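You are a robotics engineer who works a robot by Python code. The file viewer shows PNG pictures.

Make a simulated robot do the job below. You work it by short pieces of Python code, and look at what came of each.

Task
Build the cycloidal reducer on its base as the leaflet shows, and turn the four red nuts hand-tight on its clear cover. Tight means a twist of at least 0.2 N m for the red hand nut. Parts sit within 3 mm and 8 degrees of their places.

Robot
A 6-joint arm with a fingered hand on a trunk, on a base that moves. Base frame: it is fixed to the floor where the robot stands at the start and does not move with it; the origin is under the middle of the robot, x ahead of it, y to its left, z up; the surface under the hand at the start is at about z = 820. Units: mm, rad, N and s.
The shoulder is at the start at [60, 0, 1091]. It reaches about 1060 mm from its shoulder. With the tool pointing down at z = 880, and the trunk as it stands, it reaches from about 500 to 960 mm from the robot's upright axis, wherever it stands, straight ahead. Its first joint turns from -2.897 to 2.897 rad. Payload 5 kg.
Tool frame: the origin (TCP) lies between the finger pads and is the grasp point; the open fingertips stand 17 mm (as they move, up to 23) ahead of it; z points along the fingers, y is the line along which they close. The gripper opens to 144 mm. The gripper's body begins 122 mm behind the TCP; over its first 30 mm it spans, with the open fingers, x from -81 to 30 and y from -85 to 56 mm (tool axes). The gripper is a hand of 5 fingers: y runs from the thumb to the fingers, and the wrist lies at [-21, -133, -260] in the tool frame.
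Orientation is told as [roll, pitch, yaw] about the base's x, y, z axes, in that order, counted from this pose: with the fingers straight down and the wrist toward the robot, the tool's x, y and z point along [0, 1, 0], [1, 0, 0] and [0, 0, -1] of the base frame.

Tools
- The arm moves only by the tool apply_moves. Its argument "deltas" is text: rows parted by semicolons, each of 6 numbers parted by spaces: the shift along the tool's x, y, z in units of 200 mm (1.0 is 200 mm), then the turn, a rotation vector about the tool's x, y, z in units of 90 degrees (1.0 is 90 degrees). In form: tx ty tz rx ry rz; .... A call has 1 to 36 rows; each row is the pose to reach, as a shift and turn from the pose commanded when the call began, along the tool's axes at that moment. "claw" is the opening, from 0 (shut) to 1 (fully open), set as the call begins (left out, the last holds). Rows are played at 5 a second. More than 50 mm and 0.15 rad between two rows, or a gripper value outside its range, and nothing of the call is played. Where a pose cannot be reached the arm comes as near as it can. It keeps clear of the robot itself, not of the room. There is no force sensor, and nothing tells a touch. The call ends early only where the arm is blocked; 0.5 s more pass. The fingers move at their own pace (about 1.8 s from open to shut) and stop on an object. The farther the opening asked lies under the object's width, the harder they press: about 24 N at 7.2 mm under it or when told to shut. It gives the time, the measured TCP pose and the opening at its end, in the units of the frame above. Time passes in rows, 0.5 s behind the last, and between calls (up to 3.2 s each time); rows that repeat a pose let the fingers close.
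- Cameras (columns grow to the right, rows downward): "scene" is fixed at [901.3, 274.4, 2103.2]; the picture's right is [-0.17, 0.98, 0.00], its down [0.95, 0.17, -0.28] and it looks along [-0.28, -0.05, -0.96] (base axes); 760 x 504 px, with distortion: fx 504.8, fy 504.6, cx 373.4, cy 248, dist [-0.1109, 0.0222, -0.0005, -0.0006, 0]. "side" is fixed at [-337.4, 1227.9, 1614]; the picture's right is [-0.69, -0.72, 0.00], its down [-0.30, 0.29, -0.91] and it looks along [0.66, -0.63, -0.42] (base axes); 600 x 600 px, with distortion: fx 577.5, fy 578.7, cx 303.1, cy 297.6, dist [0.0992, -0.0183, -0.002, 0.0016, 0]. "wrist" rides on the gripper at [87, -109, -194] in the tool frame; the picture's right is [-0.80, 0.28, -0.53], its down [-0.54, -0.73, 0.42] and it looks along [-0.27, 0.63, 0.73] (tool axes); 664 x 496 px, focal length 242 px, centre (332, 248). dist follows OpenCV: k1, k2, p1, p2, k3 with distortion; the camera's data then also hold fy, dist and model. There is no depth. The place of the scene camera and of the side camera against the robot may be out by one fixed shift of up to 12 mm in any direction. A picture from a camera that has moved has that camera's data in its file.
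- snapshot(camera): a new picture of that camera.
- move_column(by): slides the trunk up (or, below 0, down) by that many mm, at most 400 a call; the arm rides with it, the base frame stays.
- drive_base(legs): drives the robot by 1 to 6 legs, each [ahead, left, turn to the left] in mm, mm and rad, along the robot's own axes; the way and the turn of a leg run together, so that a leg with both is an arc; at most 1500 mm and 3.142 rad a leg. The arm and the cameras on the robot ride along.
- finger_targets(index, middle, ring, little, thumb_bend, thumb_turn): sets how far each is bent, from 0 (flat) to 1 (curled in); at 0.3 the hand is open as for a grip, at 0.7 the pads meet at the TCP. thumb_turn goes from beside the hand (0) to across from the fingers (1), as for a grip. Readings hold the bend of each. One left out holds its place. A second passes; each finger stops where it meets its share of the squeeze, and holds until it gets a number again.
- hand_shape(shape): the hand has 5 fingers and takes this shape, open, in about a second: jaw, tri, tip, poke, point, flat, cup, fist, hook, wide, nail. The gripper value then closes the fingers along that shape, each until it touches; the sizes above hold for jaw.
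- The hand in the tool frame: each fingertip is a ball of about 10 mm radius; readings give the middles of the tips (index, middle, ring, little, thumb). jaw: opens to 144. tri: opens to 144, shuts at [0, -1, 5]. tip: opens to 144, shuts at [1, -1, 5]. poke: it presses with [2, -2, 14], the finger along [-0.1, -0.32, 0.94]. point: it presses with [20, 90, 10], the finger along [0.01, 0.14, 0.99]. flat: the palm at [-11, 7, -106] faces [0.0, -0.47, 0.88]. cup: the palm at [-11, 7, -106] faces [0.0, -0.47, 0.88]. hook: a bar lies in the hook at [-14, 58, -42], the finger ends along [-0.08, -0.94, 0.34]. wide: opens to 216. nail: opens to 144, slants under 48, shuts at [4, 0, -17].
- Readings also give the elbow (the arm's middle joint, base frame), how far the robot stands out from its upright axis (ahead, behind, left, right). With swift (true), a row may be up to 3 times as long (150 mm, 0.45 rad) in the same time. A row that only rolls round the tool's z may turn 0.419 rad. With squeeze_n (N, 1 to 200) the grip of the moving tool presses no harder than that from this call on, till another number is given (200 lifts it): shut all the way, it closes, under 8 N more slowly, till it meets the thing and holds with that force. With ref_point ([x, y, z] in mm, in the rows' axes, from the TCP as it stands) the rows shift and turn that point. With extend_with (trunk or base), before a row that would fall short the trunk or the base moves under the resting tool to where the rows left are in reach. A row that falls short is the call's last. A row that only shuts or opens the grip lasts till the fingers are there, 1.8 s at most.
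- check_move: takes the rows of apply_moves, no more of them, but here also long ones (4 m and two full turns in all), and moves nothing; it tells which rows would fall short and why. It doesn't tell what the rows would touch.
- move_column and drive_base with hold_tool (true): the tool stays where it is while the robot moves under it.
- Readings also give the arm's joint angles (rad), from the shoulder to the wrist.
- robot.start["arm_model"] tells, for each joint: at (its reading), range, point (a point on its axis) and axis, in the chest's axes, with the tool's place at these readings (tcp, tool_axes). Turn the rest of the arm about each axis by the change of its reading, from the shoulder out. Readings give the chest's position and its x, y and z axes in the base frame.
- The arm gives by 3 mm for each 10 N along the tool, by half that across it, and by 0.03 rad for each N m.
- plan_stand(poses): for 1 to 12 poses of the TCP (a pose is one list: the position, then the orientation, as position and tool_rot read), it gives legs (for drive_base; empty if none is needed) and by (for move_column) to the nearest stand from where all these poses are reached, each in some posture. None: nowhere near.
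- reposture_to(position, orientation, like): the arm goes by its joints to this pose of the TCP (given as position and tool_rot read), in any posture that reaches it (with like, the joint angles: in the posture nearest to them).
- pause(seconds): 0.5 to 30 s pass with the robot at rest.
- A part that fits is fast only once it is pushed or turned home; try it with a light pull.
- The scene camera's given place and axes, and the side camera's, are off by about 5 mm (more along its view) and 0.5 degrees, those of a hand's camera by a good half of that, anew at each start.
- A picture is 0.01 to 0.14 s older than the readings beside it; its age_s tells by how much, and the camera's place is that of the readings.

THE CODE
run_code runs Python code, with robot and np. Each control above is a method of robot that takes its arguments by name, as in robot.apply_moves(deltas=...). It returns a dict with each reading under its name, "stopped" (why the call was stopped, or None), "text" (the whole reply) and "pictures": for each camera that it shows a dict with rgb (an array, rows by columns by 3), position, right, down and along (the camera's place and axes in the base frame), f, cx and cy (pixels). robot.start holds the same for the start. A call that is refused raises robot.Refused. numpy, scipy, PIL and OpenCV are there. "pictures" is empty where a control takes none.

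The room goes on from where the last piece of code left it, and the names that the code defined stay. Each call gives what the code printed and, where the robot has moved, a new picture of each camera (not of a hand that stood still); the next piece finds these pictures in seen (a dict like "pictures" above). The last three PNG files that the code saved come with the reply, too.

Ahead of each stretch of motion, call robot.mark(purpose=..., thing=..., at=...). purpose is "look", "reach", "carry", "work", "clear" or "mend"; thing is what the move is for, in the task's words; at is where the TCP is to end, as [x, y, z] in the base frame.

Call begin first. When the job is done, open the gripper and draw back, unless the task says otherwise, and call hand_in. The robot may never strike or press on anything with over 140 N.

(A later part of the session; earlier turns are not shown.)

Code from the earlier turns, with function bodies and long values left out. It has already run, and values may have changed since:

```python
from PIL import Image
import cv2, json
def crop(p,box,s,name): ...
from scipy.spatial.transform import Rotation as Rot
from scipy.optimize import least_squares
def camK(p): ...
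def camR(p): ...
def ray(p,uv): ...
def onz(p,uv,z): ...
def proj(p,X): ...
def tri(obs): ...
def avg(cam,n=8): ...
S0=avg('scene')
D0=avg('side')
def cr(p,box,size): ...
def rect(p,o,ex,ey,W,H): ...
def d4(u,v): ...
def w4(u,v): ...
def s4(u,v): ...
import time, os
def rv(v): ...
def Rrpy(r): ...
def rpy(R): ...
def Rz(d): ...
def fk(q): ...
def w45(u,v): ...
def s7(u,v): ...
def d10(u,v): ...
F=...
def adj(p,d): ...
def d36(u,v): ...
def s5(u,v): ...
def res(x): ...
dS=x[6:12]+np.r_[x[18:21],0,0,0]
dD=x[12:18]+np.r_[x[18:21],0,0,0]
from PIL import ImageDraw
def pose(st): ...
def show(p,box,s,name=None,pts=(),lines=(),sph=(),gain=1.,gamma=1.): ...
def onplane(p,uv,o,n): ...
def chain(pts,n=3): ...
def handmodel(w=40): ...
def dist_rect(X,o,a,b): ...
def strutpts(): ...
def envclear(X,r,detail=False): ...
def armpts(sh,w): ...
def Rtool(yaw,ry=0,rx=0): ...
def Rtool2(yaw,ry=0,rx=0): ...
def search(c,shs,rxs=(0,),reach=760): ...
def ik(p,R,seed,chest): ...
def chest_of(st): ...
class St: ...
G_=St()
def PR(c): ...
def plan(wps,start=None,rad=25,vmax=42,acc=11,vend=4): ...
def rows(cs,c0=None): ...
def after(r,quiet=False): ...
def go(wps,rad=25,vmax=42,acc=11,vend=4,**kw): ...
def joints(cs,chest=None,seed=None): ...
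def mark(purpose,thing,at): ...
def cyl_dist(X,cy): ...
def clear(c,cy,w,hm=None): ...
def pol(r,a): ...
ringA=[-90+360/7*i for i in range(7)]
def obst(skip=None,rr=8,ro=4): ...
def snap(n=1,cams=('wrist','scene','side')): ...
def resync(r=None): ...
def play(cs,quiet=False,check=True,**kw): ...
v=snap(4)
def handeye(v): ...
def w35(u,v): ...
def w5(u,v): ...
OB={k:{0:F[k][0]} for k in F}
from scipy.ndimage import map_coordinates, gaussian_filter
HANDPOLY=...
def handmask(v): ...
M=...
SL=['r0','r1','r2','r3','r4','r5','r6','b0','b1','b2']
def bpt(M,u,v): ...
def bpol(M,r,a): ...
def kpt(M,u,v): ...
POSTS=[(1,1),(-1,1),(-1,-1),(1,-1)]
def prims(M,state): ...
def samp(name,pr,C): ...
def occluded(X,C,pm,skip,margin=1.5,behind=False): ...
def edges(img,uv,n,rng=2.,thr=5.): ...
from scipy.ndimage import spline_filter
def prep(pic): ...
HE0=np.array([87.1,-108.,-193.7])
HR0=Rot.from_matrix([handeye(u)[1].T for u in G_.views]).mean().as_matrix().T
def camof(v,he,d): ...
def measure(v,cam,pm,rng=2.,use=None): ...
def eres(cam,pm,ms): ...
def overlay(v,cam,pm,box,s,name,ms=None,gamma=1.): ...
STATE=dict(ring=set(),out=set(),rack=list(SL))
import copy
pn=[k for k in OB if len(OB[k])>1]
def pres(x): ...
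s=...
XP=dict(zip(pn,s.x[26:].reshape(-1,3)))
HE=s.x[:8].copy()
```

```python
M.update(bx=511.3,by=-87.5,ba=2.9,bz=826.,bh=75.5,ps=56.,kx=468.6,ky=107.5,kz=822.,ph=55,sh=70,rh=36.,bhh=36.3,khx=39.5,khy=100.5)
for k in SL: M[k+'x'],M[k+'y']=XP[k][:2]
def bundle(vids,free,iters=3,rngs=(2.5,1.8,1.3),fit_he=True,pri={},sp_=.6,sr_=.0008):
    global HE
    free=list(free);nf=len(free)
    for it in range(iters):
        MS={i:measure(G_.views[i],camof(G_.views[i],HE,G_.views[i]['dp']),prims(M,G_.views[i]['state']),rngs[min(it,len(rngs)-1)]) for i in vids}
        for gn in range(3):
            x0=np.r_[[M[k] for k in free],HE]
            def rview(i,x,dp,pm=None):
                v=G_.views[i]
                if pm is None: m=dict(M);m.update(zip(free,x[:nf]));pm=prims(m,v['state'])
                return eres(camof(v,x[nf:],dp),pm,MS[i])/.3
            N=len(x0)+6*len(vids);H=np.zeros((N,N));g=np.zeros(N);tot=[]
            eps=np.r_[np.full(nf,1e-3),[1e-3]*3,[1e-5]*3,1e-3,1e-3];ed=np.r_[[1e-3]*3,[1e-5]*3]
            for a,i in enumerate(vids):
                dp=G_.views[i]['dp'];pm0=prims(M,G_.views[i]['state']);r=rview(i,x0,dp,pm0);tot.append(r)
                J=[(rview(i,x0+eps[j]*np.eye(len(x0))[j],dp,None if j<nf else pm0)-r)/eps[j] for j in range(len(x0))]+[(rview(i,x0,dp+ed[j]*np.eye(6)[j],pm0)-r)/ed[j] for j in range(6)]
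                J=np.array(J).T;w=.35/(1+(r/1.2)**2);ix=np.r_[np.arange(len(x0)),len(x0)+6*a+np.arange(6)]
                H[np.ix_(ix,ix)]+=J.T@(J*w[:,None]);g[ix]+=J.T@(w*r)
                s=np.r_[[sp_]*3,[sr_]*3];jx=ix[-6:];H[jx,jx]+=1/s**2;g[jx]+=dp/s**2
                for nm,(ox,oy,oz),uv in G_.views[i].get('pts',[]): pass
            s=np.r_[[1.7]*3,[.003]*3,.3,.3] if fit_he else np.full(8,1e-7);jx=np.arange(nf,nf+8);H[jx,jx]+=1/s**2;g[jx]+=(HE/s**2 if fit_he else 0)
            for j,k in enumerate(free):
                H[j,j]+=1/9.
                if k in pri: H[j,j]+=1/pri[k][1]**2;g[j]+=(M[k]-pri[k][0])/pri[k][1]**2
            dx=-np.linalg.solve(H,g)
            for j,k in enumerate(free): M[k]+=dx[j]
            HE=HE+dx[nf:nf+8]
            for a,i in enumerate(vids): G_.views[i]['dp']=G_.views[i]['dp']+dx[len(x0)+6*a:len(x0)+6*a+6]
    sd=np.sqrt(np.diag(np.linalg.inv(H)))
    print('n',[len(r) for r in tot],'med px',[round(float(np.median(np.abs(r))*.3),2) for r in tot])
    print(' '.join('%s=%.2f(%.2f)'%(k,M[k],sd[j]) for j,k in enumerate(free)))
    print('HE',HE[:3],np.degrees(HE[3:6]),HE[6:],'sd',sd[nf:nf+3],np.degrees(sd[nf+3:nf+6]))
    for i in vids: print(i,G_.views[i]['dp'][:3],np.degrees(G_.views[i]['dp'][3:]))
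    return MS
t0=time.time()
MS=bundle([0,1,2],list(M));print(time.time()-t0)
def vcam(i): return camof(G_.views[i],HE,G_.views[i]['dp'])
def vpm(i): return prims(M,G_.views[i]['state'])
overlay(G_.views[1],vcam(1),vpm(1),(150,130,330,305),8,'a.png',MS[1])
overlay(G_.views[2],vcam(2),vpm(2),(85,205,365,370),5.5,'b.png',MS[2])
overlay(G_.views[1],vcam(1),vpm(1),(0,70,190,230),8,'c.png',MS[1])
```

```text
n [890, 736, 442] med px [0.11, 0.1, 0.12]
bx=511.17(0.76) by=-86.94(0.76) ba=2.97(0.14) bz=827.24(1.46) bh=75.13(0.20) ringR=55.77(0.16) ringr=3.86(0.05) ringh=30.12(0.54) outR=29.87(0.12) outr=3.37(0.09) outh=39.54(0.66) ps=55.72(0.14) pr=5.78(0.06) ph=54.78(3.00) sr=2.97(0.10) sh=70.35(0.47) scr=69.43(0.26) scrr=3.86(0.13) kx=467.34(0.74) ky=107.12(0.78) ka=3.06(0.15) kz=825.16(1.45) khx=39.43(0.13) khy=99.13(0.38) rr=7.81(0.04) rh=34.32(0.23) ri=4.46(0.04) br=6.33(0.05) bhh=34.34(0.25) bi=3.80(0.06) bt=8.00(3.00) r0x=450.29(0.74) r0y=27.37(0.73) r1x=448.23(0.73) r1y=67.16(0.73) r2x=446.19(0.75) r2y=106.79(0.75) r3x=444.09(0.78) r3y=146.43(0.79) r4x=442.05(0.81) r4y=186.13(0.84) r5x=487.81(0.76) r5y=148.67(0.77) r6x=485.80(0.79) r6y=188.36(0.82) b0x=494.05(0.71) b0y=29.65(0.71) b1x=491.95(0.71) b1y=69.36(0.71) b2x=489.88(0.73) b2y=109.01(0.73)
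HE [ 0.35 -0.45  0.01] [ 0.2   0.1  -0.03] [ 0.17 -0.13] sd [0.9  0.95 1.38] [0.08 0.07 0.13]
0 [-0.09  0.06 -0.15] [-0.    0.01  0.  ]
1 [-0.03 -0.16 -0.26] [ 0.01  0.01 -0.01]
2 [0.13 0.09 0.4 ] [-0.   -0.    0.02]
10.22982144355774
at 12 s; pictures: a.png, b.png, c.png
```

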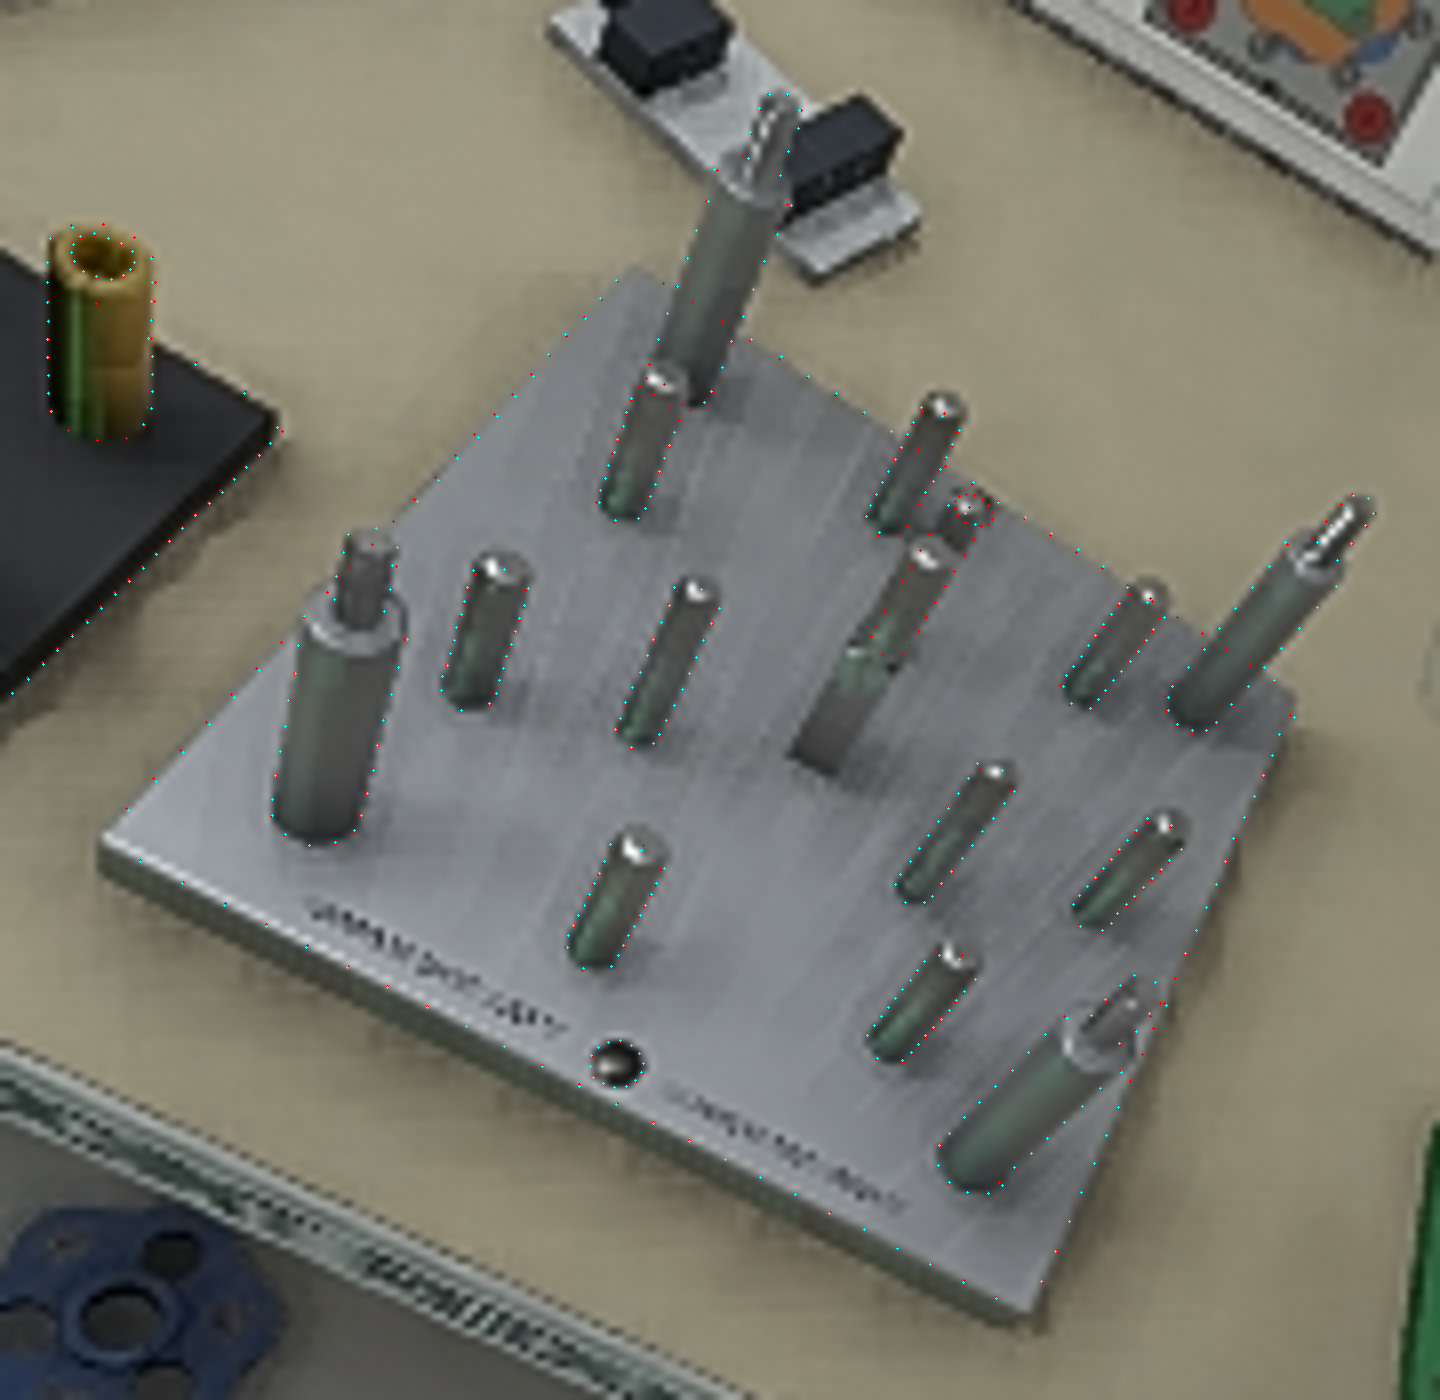

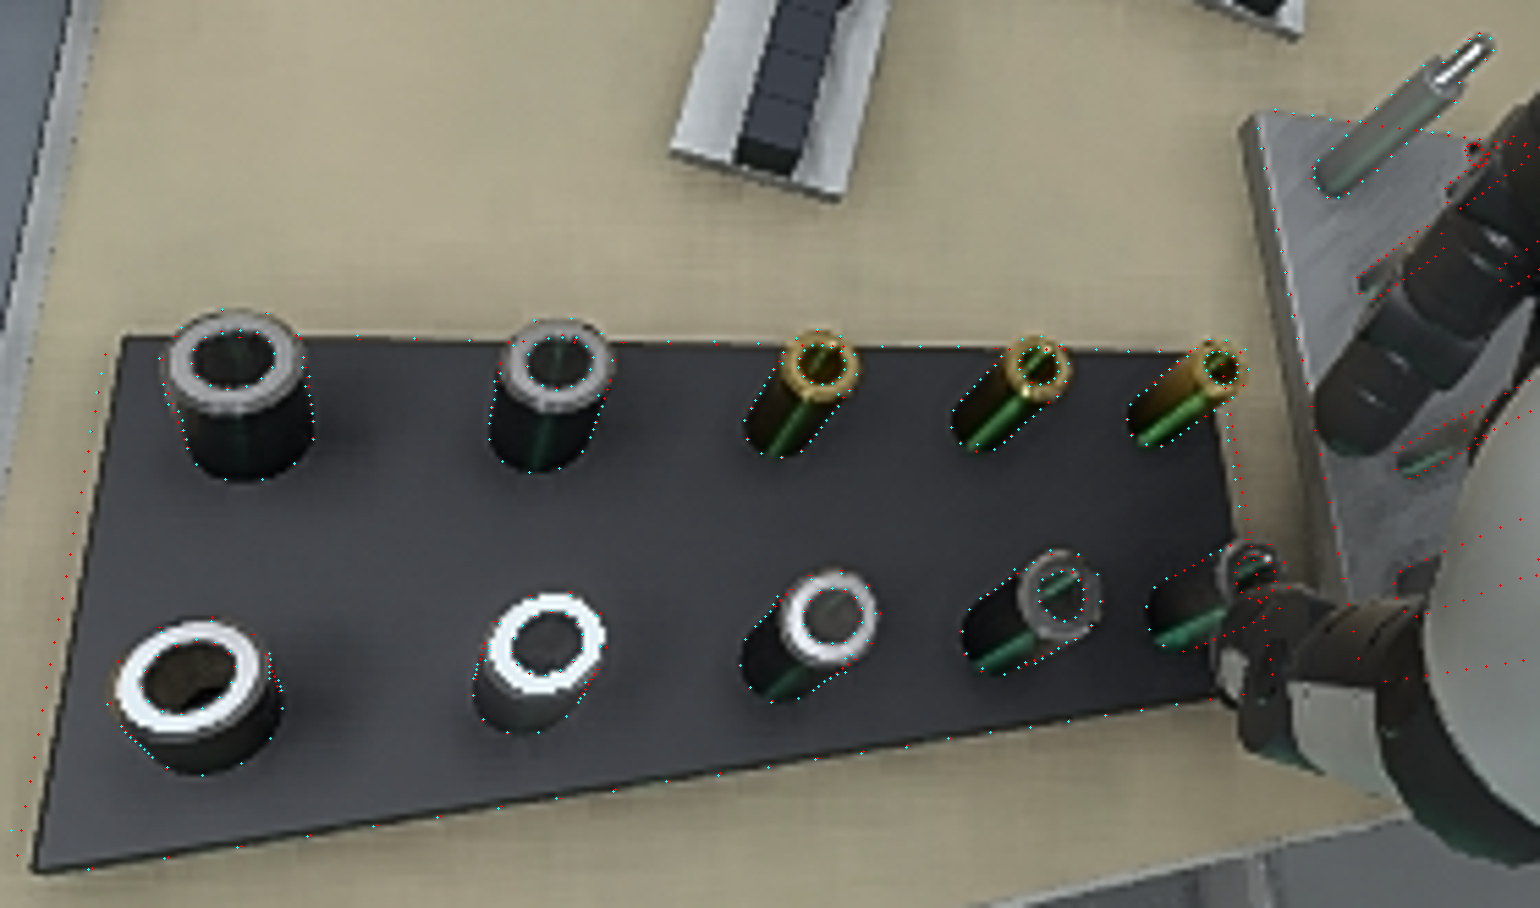

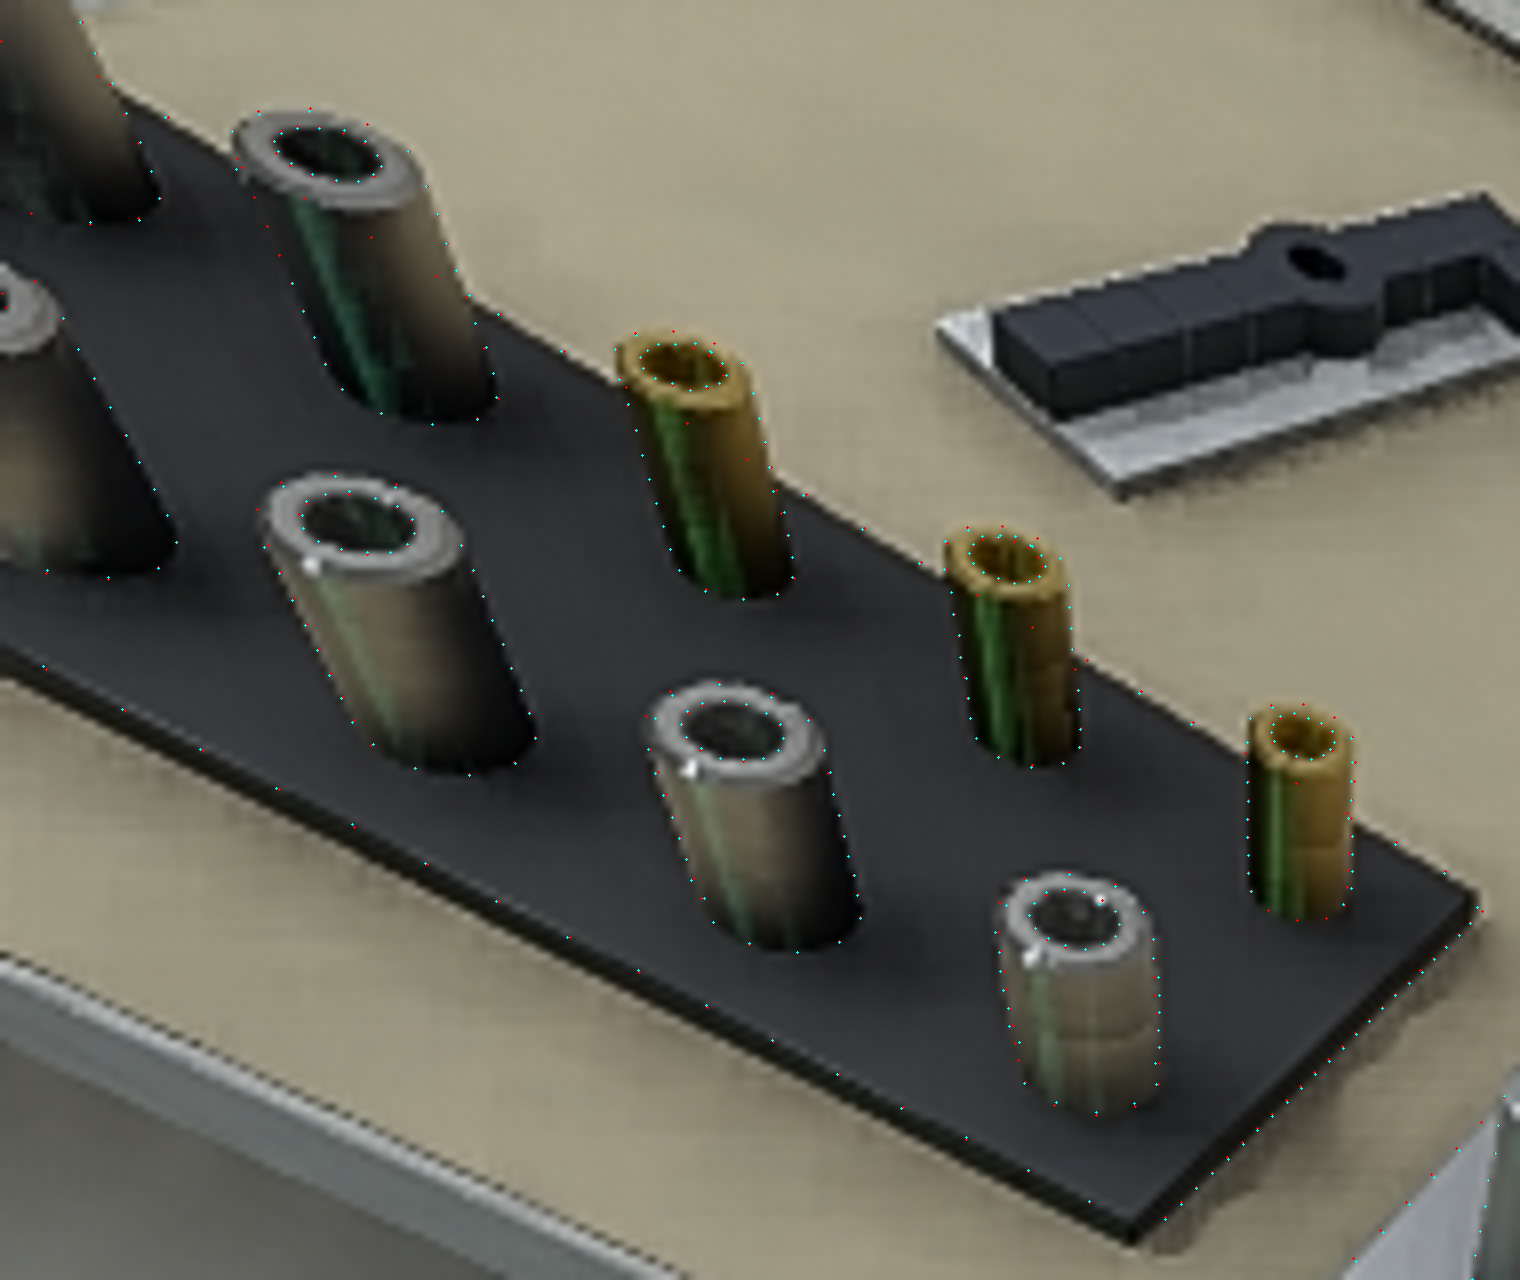

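```python
_samp=samp
def samp(name,pr,C):
    if name.startswith('kedge'):
        A,B=pr[1],pr[2];d=B-A;n=np.array([d[1],-d[0],0])
        if (C-A)@n>0: pr=('line',A-[0,0,pr[3]],B-[0,0,pr[3]])
    return _samp(name,pr,C)
_prims=prims
def prims(M,state):
    o=_prims(M,state)
    for i in range(4): o['kedge%d'%i]=o['kedge%d'%i]+(M['kt'],)
    return o
M['kt']=4.;M['khy']=97.;M['khx']=38.5
PRI=dict(ringR=(56,.02),outR=(30,.02),ps=(56,.03))
FREE=[k for k in M if k not in('bt','ph')]
MS=bundle([0,1,2],FREE,iters=4,rngs=(3,2,1.5,1.3),pri=PRI)
v=G_.views[2];p,R=pose(v['st']);tips=p+v['dp'][:3]+np.array(v['st']['fingertips'])@R.T
show(vcam(2),(280,240,380,360),11,'a.png',sph=[(tips[0],10),(tips[4],10),(tips[0],8),(tips[4],8)],pts=[p],gamma=.7)
overlay(G_.views[2],vcam(2),vpm(2),(85,205,365,370),5.5,'b.png',MS[2])
```

```text
n [896, 739, 466] med px [0.11, 0.09, 0.11]
bx=510.58(0.76) by=-86.93(0.71) ba=2.96(0.14) bz=825.79(1.38) bh=75.46(0.10) ringR=56.00(0.02) ringr=3.88(0.05) ringh=30.08(0.51) outR=30.00(0.02) outr=3.39(0.09) outh=37.90(0.69) ps=55.99(0.03) pr=5.81(0.06) sr=2.99(0.10) sh=70.64(0.44) scr=69.75(0.20) scrr=3.88(0.13) kx=466.96(0.73) ky=108.68(0.72) ka=2.98(0.15) kz=823.51(1.39) khx=39.31(0.13) khy=97.41(0.18) rr=7.83(0.03) rh=34.66(0.22) ri=4.49(0.04) br=6.35(0.05) bhh=34.69(0.25) bi=3.82(0.06) r0x=449.44(0.71) r0y=27.87(0.73) r1x=447.38(0.71) r1y=67.84(0.72) r2x=445.33(0.72) r2y=107.64(0.72) r3x=443.24(0.75) r3y=147.48(0.73) r4x=441.21(0.78) r4y=187.38(0.75) r5x=487.14(0.75) r5y=149.71(0.71) r6x=485.16(0.79) r6y=189.61(0.72) b0x=493.38(0.70) b0y=30.14(0.71) b1x=491.29(0.71) b1y=70.04(0.71) b2x=489.22(0.72) b2y=109.87(0.71) kt=8.73(0.58)
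HE [ 0.47 -1.83 -0.01] [ 0.2   0.11 -0.03] [ 0.12 -0.19] sd [0.89 0.83 1.35] [0.08 0.07 0.13]
0 [-0.16 -0.11  0.27] [ 0.01  0.01 -0.01]
1 [-0.07 -0.3  -0.47] [ 0.    0.01 -0.01]
2 [0.23 0.41 0.2 ] [-0.01  0.    0.02]
at 12 s; pictures: a.png, b.png
```

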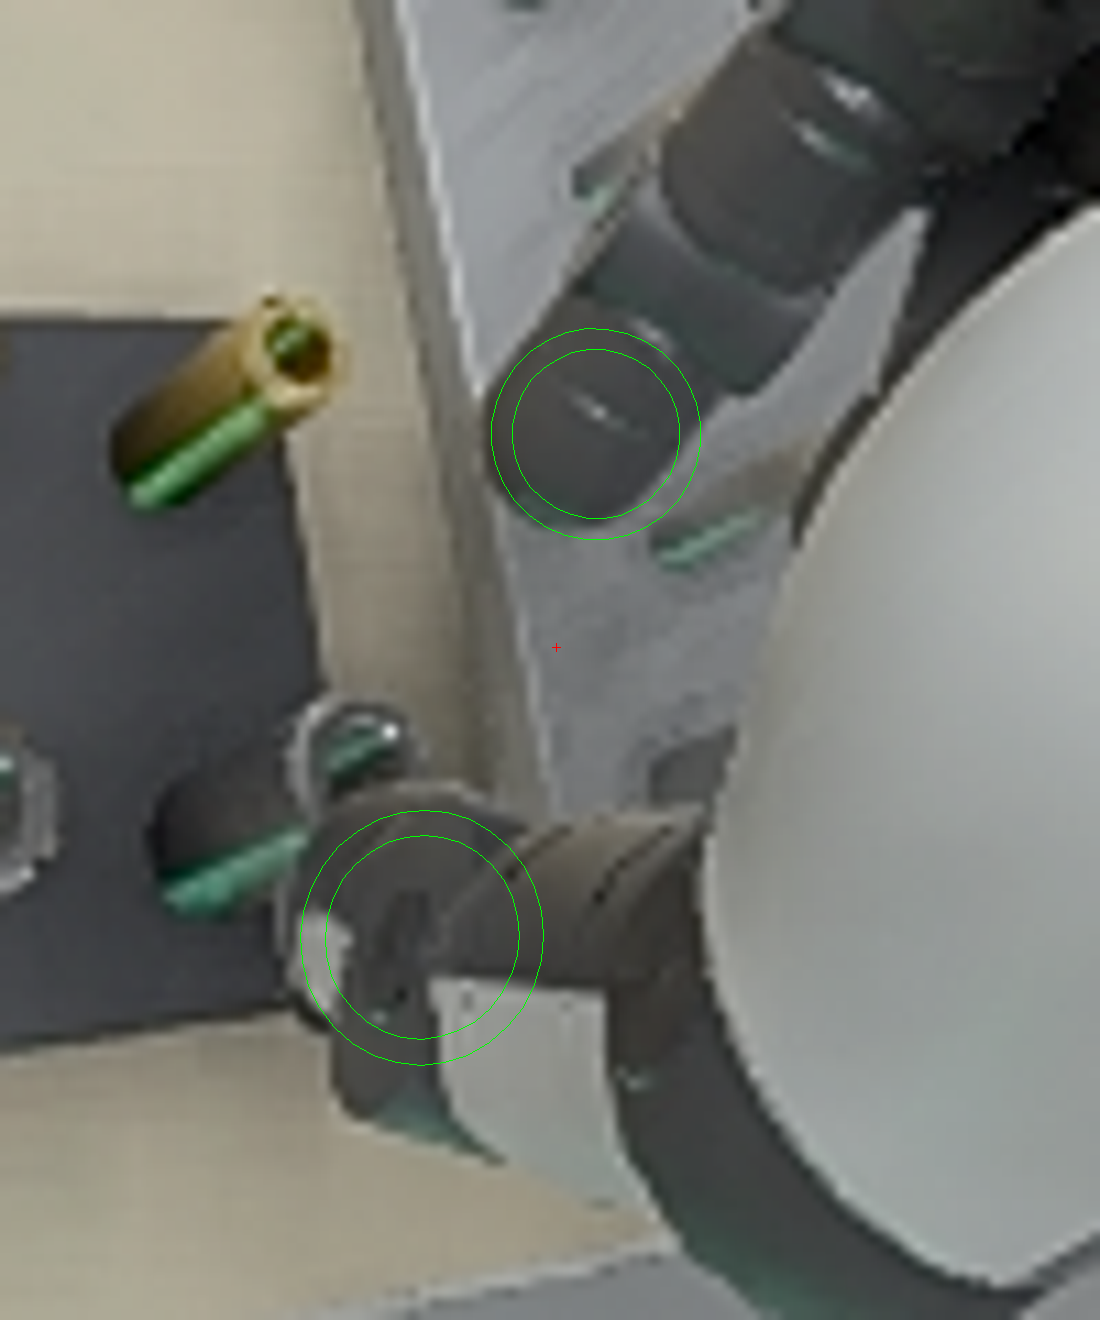

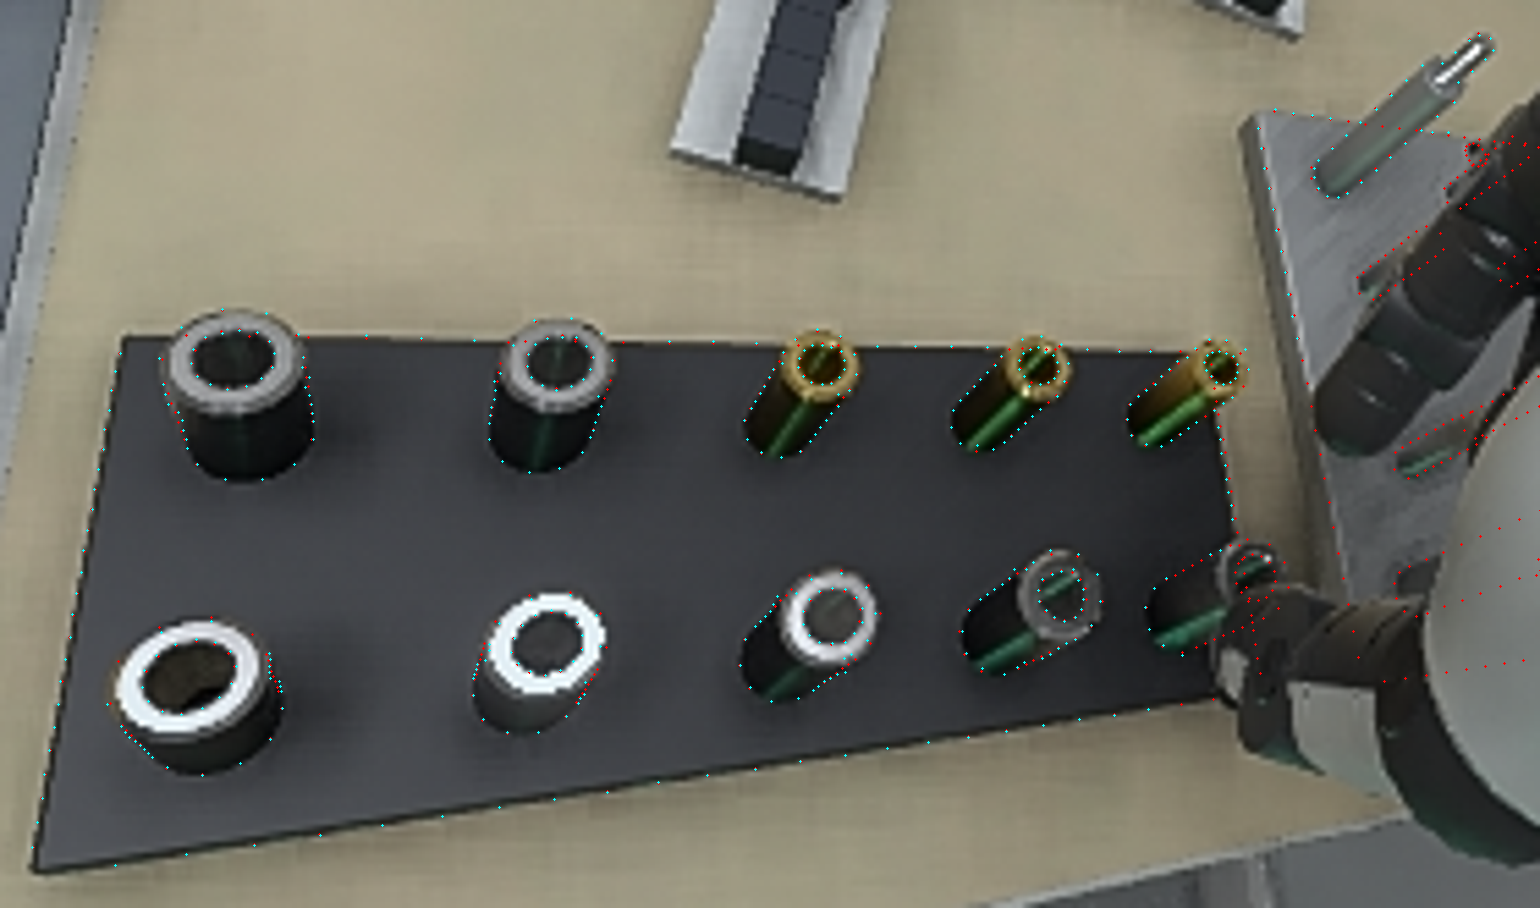

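```python
def handmodel(w=40):
    h=w/2+10.5;o=[]
    o+=chain([(.5,h,6,9.5),(4,h+9,-17,11),(8,h+17,-45,12),(12,45,-98,14)],4)
    o+=chain([(.5,-h-1,4,10.5),(1,-h-3,-10,11),(2,-h-6,-23,15),(4,-h-9,-45,12),(5,-h-12,-66,17),(8,-h-12,-100,20),(10,-33,-135,20)],2)
    for x,dz,tp in[(-14,0,(-13,-5,-67)),(-40,-8,(-35,-10,-78)),(-66,-18,(-52,-11,-88))]:
        o+=chain([(x,45,-98+dz*.4,14),(x,36,-50+dz,13),(x*.5+tp[0]*.5,10,-48+dz,12),(*tp,10)])
        o+=chain([(x,45,-98+dz*.4,15),(x*.8,-45,-155,24)],4)
    o+=chain([(12,45,-98,15),(5,-45,-155,24)],4)
    o+=chain([(-21,-65,-170,38),(-21,-100,-216,38),(-21,-133,-260,55)],2)
    o+=chain([(5,-80,-190,8),(80,-110,-198,8)],4);o.append(np.array((90,-116,-203,20.)))
    return np.array(o,float)
def truepose(v):
    p,R=pose(v['st']);return p+v['dp'][:3],rv(v['dp'][3:])@R
p,R=truepose(v);H=handmodel(29.4);X=p+H[:,:3]@R.T
# refit the fixed cameras on the modelled features
def fitfixed(pic,d0,obs):
    f=lambda d:np.r_[np.concatenate([(proj(adj(pic,d),X)-u)/.4 for X,u in obs]),(d[:3]-d0[:3])/4,(d[3:]-d0[3:])/.004]
    s=least_squares(f,d0,loss='soft_l1');print(np.sqrt(np.mean(s.fun**2)),s.x[:3],np.degrees(s.x[3:]));return s.x
XK={k:np.array([M[k+'x'],M[k+'y'],M['kz']+M['rh']]) for k in SL}
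XK.update(sN=np.r_[bpt(M,-M['scr'],0),M['bz']],sF=np.r_[bpt(M,M['scr'],0),M['bz']])
for k,(a,b) in dict(NL=(-1,1),NR=(-1,-1),FL=(1,1),FR=(1,-1)).items():
    XK['c'+k]=np.r_[bpt(M,a*M['bh'],b*M['bh']),M['bz']];XK['p'+k]=np.r_[bpt(M,a*56,b*56),M['bz']+70]
dS=fitfixed(S0,dS,[(XK[k],np.array(F[k][1])) for k in XK if F[k][1] is not None])
dD=fitfixed(D0,dD,[(XK[k],np.array(F[k][2])) for k in XK if F[k][2] is not None])
show(adj(v['d'],dD),(395,220,505,345),10,'a.png',sph=[(x,h[3]) for x,h in zip(X,H)][:27],gamma=.7)
show(vcam(2),(280,170,480,380),6,'b.png',sph=[(x,h[3]) for x,h in zip(X,H)][:27],gamma=.7)
show(adj(v['s'],dS),(260,70,390,220),8,'c.png',sph=[(x,h[3]) for x,h in zip(X,H)][27:],gamma=.9)
```

```text
0.6017435805675762 [13.83 -0.65  0.39] [-0.03 -0.57  0.27]
0.5973266026516073 [12.35 -7.23 -5.28] [0.17 0.2  0.11]
at 12 s; pictures: a.png, b.png, c.png
```

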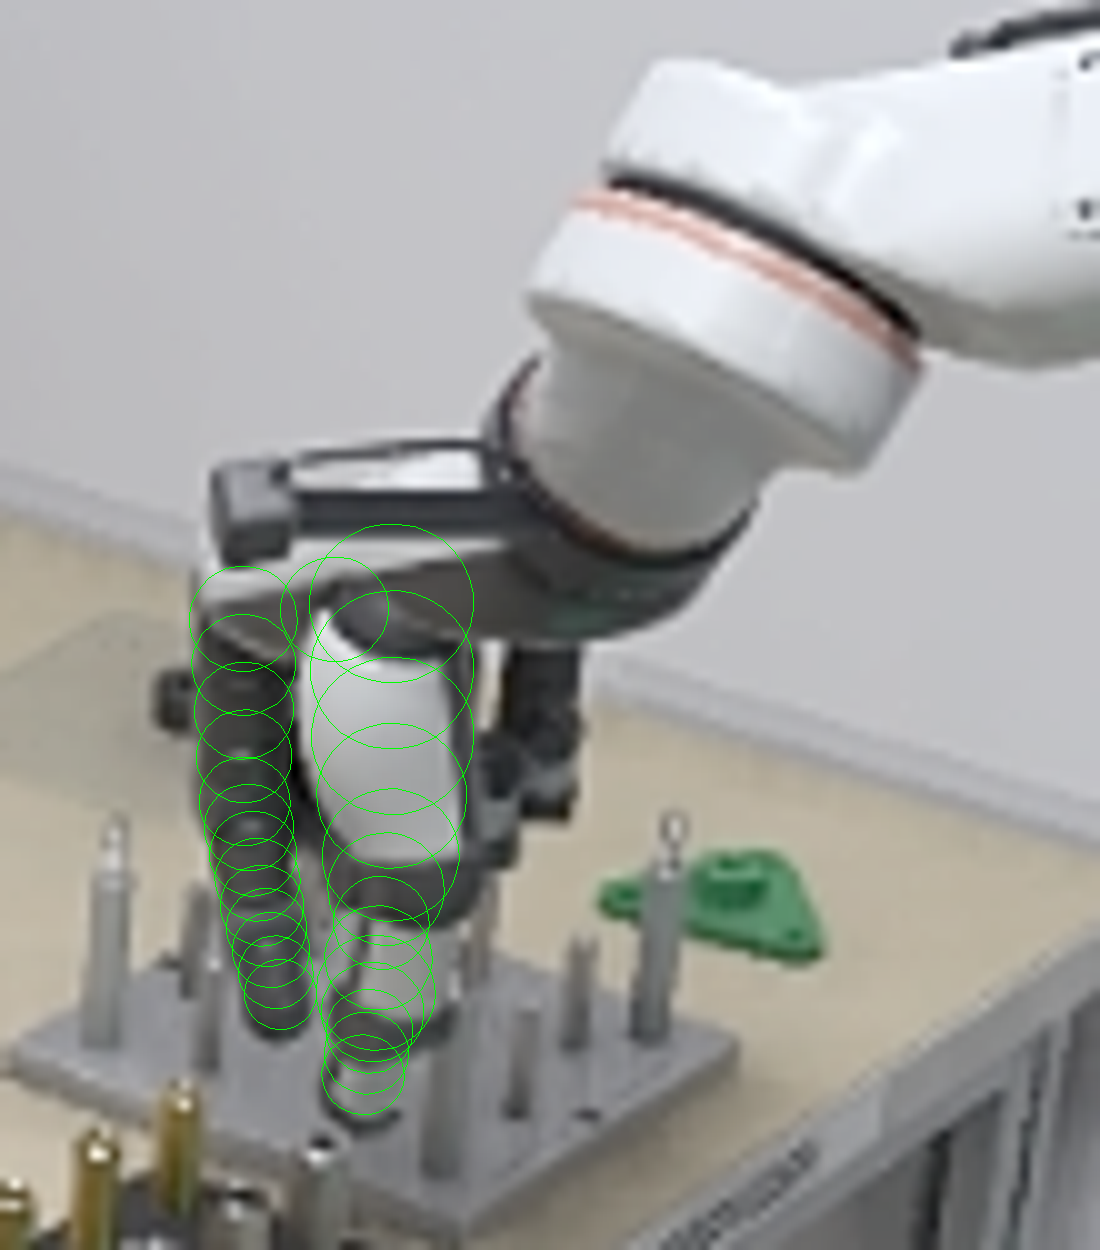

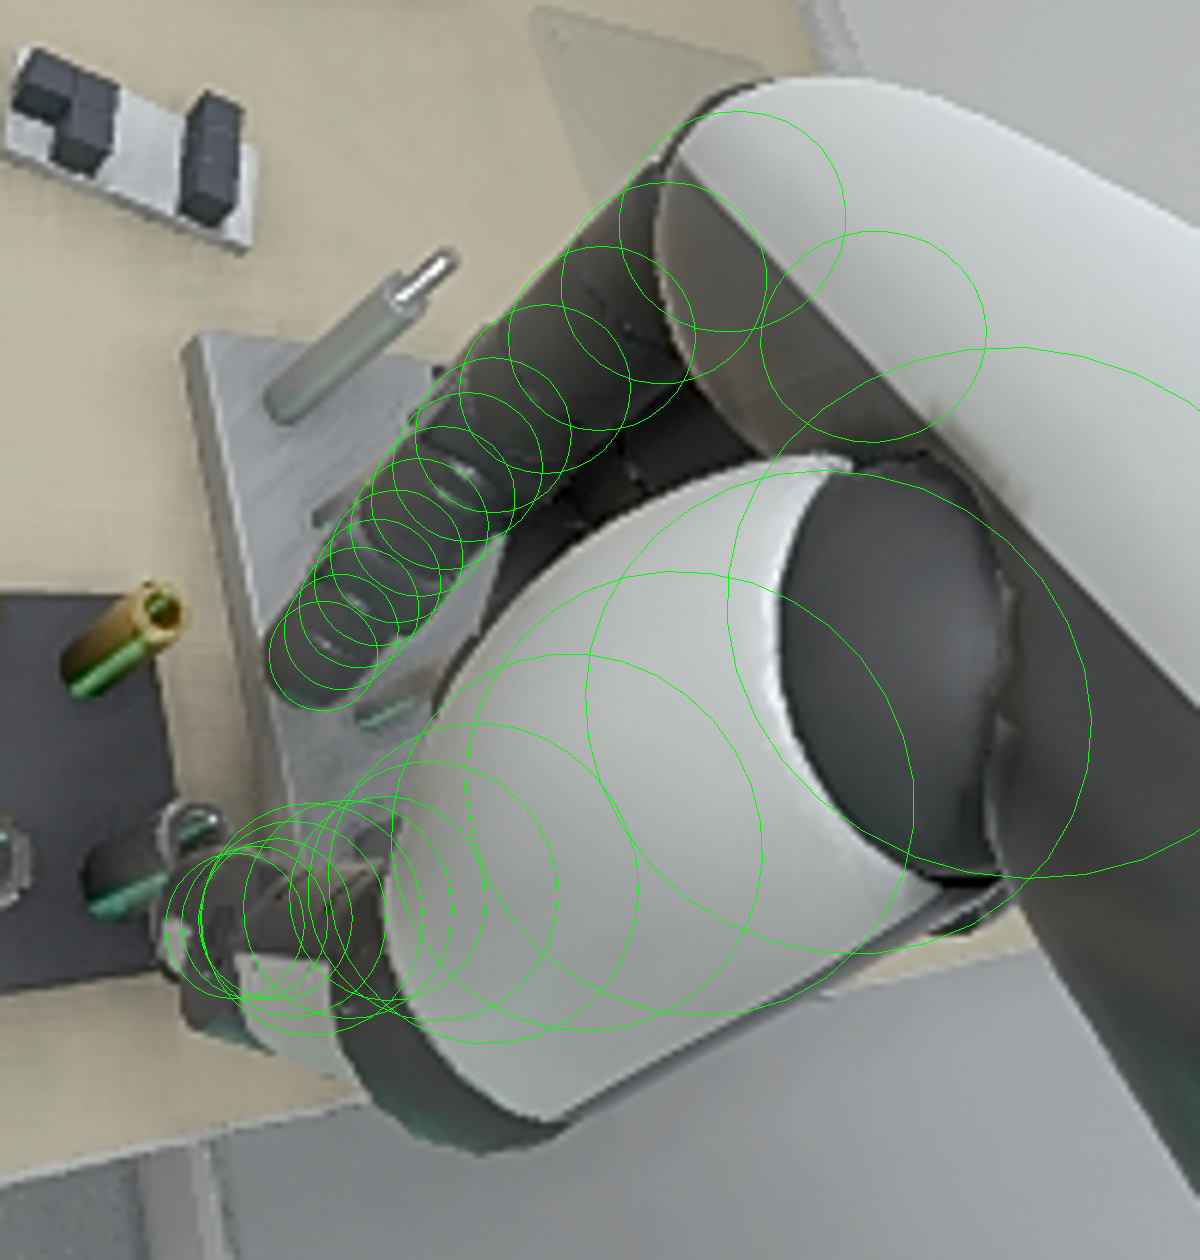

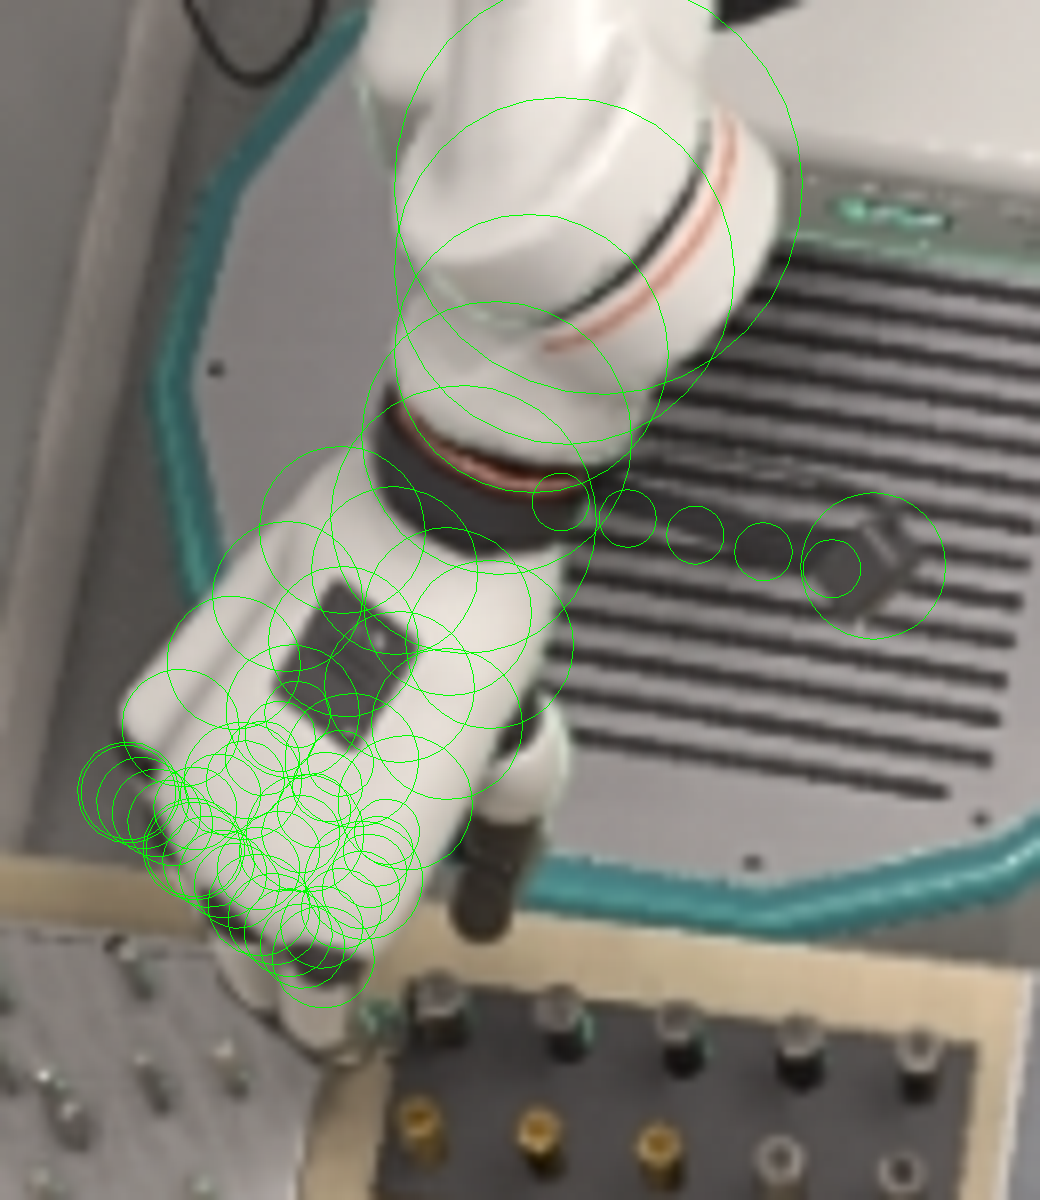

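```python
v1=G_.views[1];p1,R1=truepose(v1);Dc=adj(v1['d'],dD)
for k,uv,xx in [('mPIP',(935,375),-13),('mPIPlow',(935,397),-13),('mDIP',(1028,402),-13),('low',(1030,424),-13),('tip',(1075,365),-13),('itip',(848,468),1.7),('ttip',(1212,575),0)]:
    X=onplane(Dc,(340+uv[0]/7-.5,220+uv[1]/7-.5),p1+R1[:,0]*xx,R1[:,0]);print(k,(X-p1)@R1)
print(v1['st']['fingertips'])
def handmodel(w=40):
    h=w/2+10.5;o=[]
    o+=chain([(.5,h,6,9.5),(4,h+9,-17,11),(8,h+17,-45,12),(12,45,-98,14)],4)
    o+=chain([(.5,-h-1,4,11),(1,-h-6,-9,11),(2,-h-11,-21,14.5),(3,-h-15,-42,12),(5,-h-19,-64,17),(8,-h-17,-100,20),(10,-33,-135,20)],2)
    o.append(np.array((.5,-h-7,9,6.)))
    for x,dz,tp in[(-14,0,(-13,-5,-67)),(-38,-8,(-35,-10,-78)),(-62,-20,(-52,-11,-88))]:
        o+=chain([(x,45,-98+dz*.4,14),(x,40,-52+dz,12),(x*.5+tp[0]*.5,8,-50+dz,11),(*tp,10)])
        o+=chain([(x,45,-98+dz*.4,15),(x*.8,-45,-155,24)],4)
    o+=chain([(12,45,-98,15),(5,-45,-155,24)],4)
    o+=chain([(-21,-65,-170,38),(-21,-100,-216,38),(-21,-133,-260,55)],2)
    o+=chain([(5,-80,-190,8),(80,-110,-198,8)],4);o.append(np.array((90,-116,-203,20.)))
    return np.array(o,float)
def mosaic(ims,name,cols=None):
    cols=cols or len(ims);w=max(i.width for i in ims);h=max(i.height for i in ims)
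    im=Image.new('RGB',(w*cols,h*((len(ims)+cols-1)//cols)))
    for j,i in enumerate(ims): im.paste(i,(w*(j%cols),h*(j//cols)))
    im.save(name)
H=handmodel(29.4);ims=[]
for vv,box in((v1,(450,240,520,310)),(v,(405,265,475,335))):
    p,R=truepose(vv);X=p+H[:,:3]@R.T
    sel=[i for i in range(27,len(H)) if H[i,2]>-90]
    ims.append(show(adj(vv['d'],dD),box,11,sph=[(X[i],H[i,3]) for i in sel],gamma=.55))
mosaic(ims,'a.png')
```

```text
mPIP [-13.    53.7  -32.86]
mPIPlow [-13.    52.34 -23.47]
mDIP [-13.    11.73 -33.6 ]
low [-13.     9.48 -24.63]
tip [-13.    -5.61 -54.87]
itip [ 1.7  78.86 12.49]
ttip [ -0.   -81.04   7.63]
[[1.7, 76.4, 6.2], [-13.6, -5.5, -66.9], [-34.2, -9.6, -76.9], [-51.0, -10.9, -88.8], [-0.4, -82.5, 2.8]]
at 12 s; pictures: a.png
```

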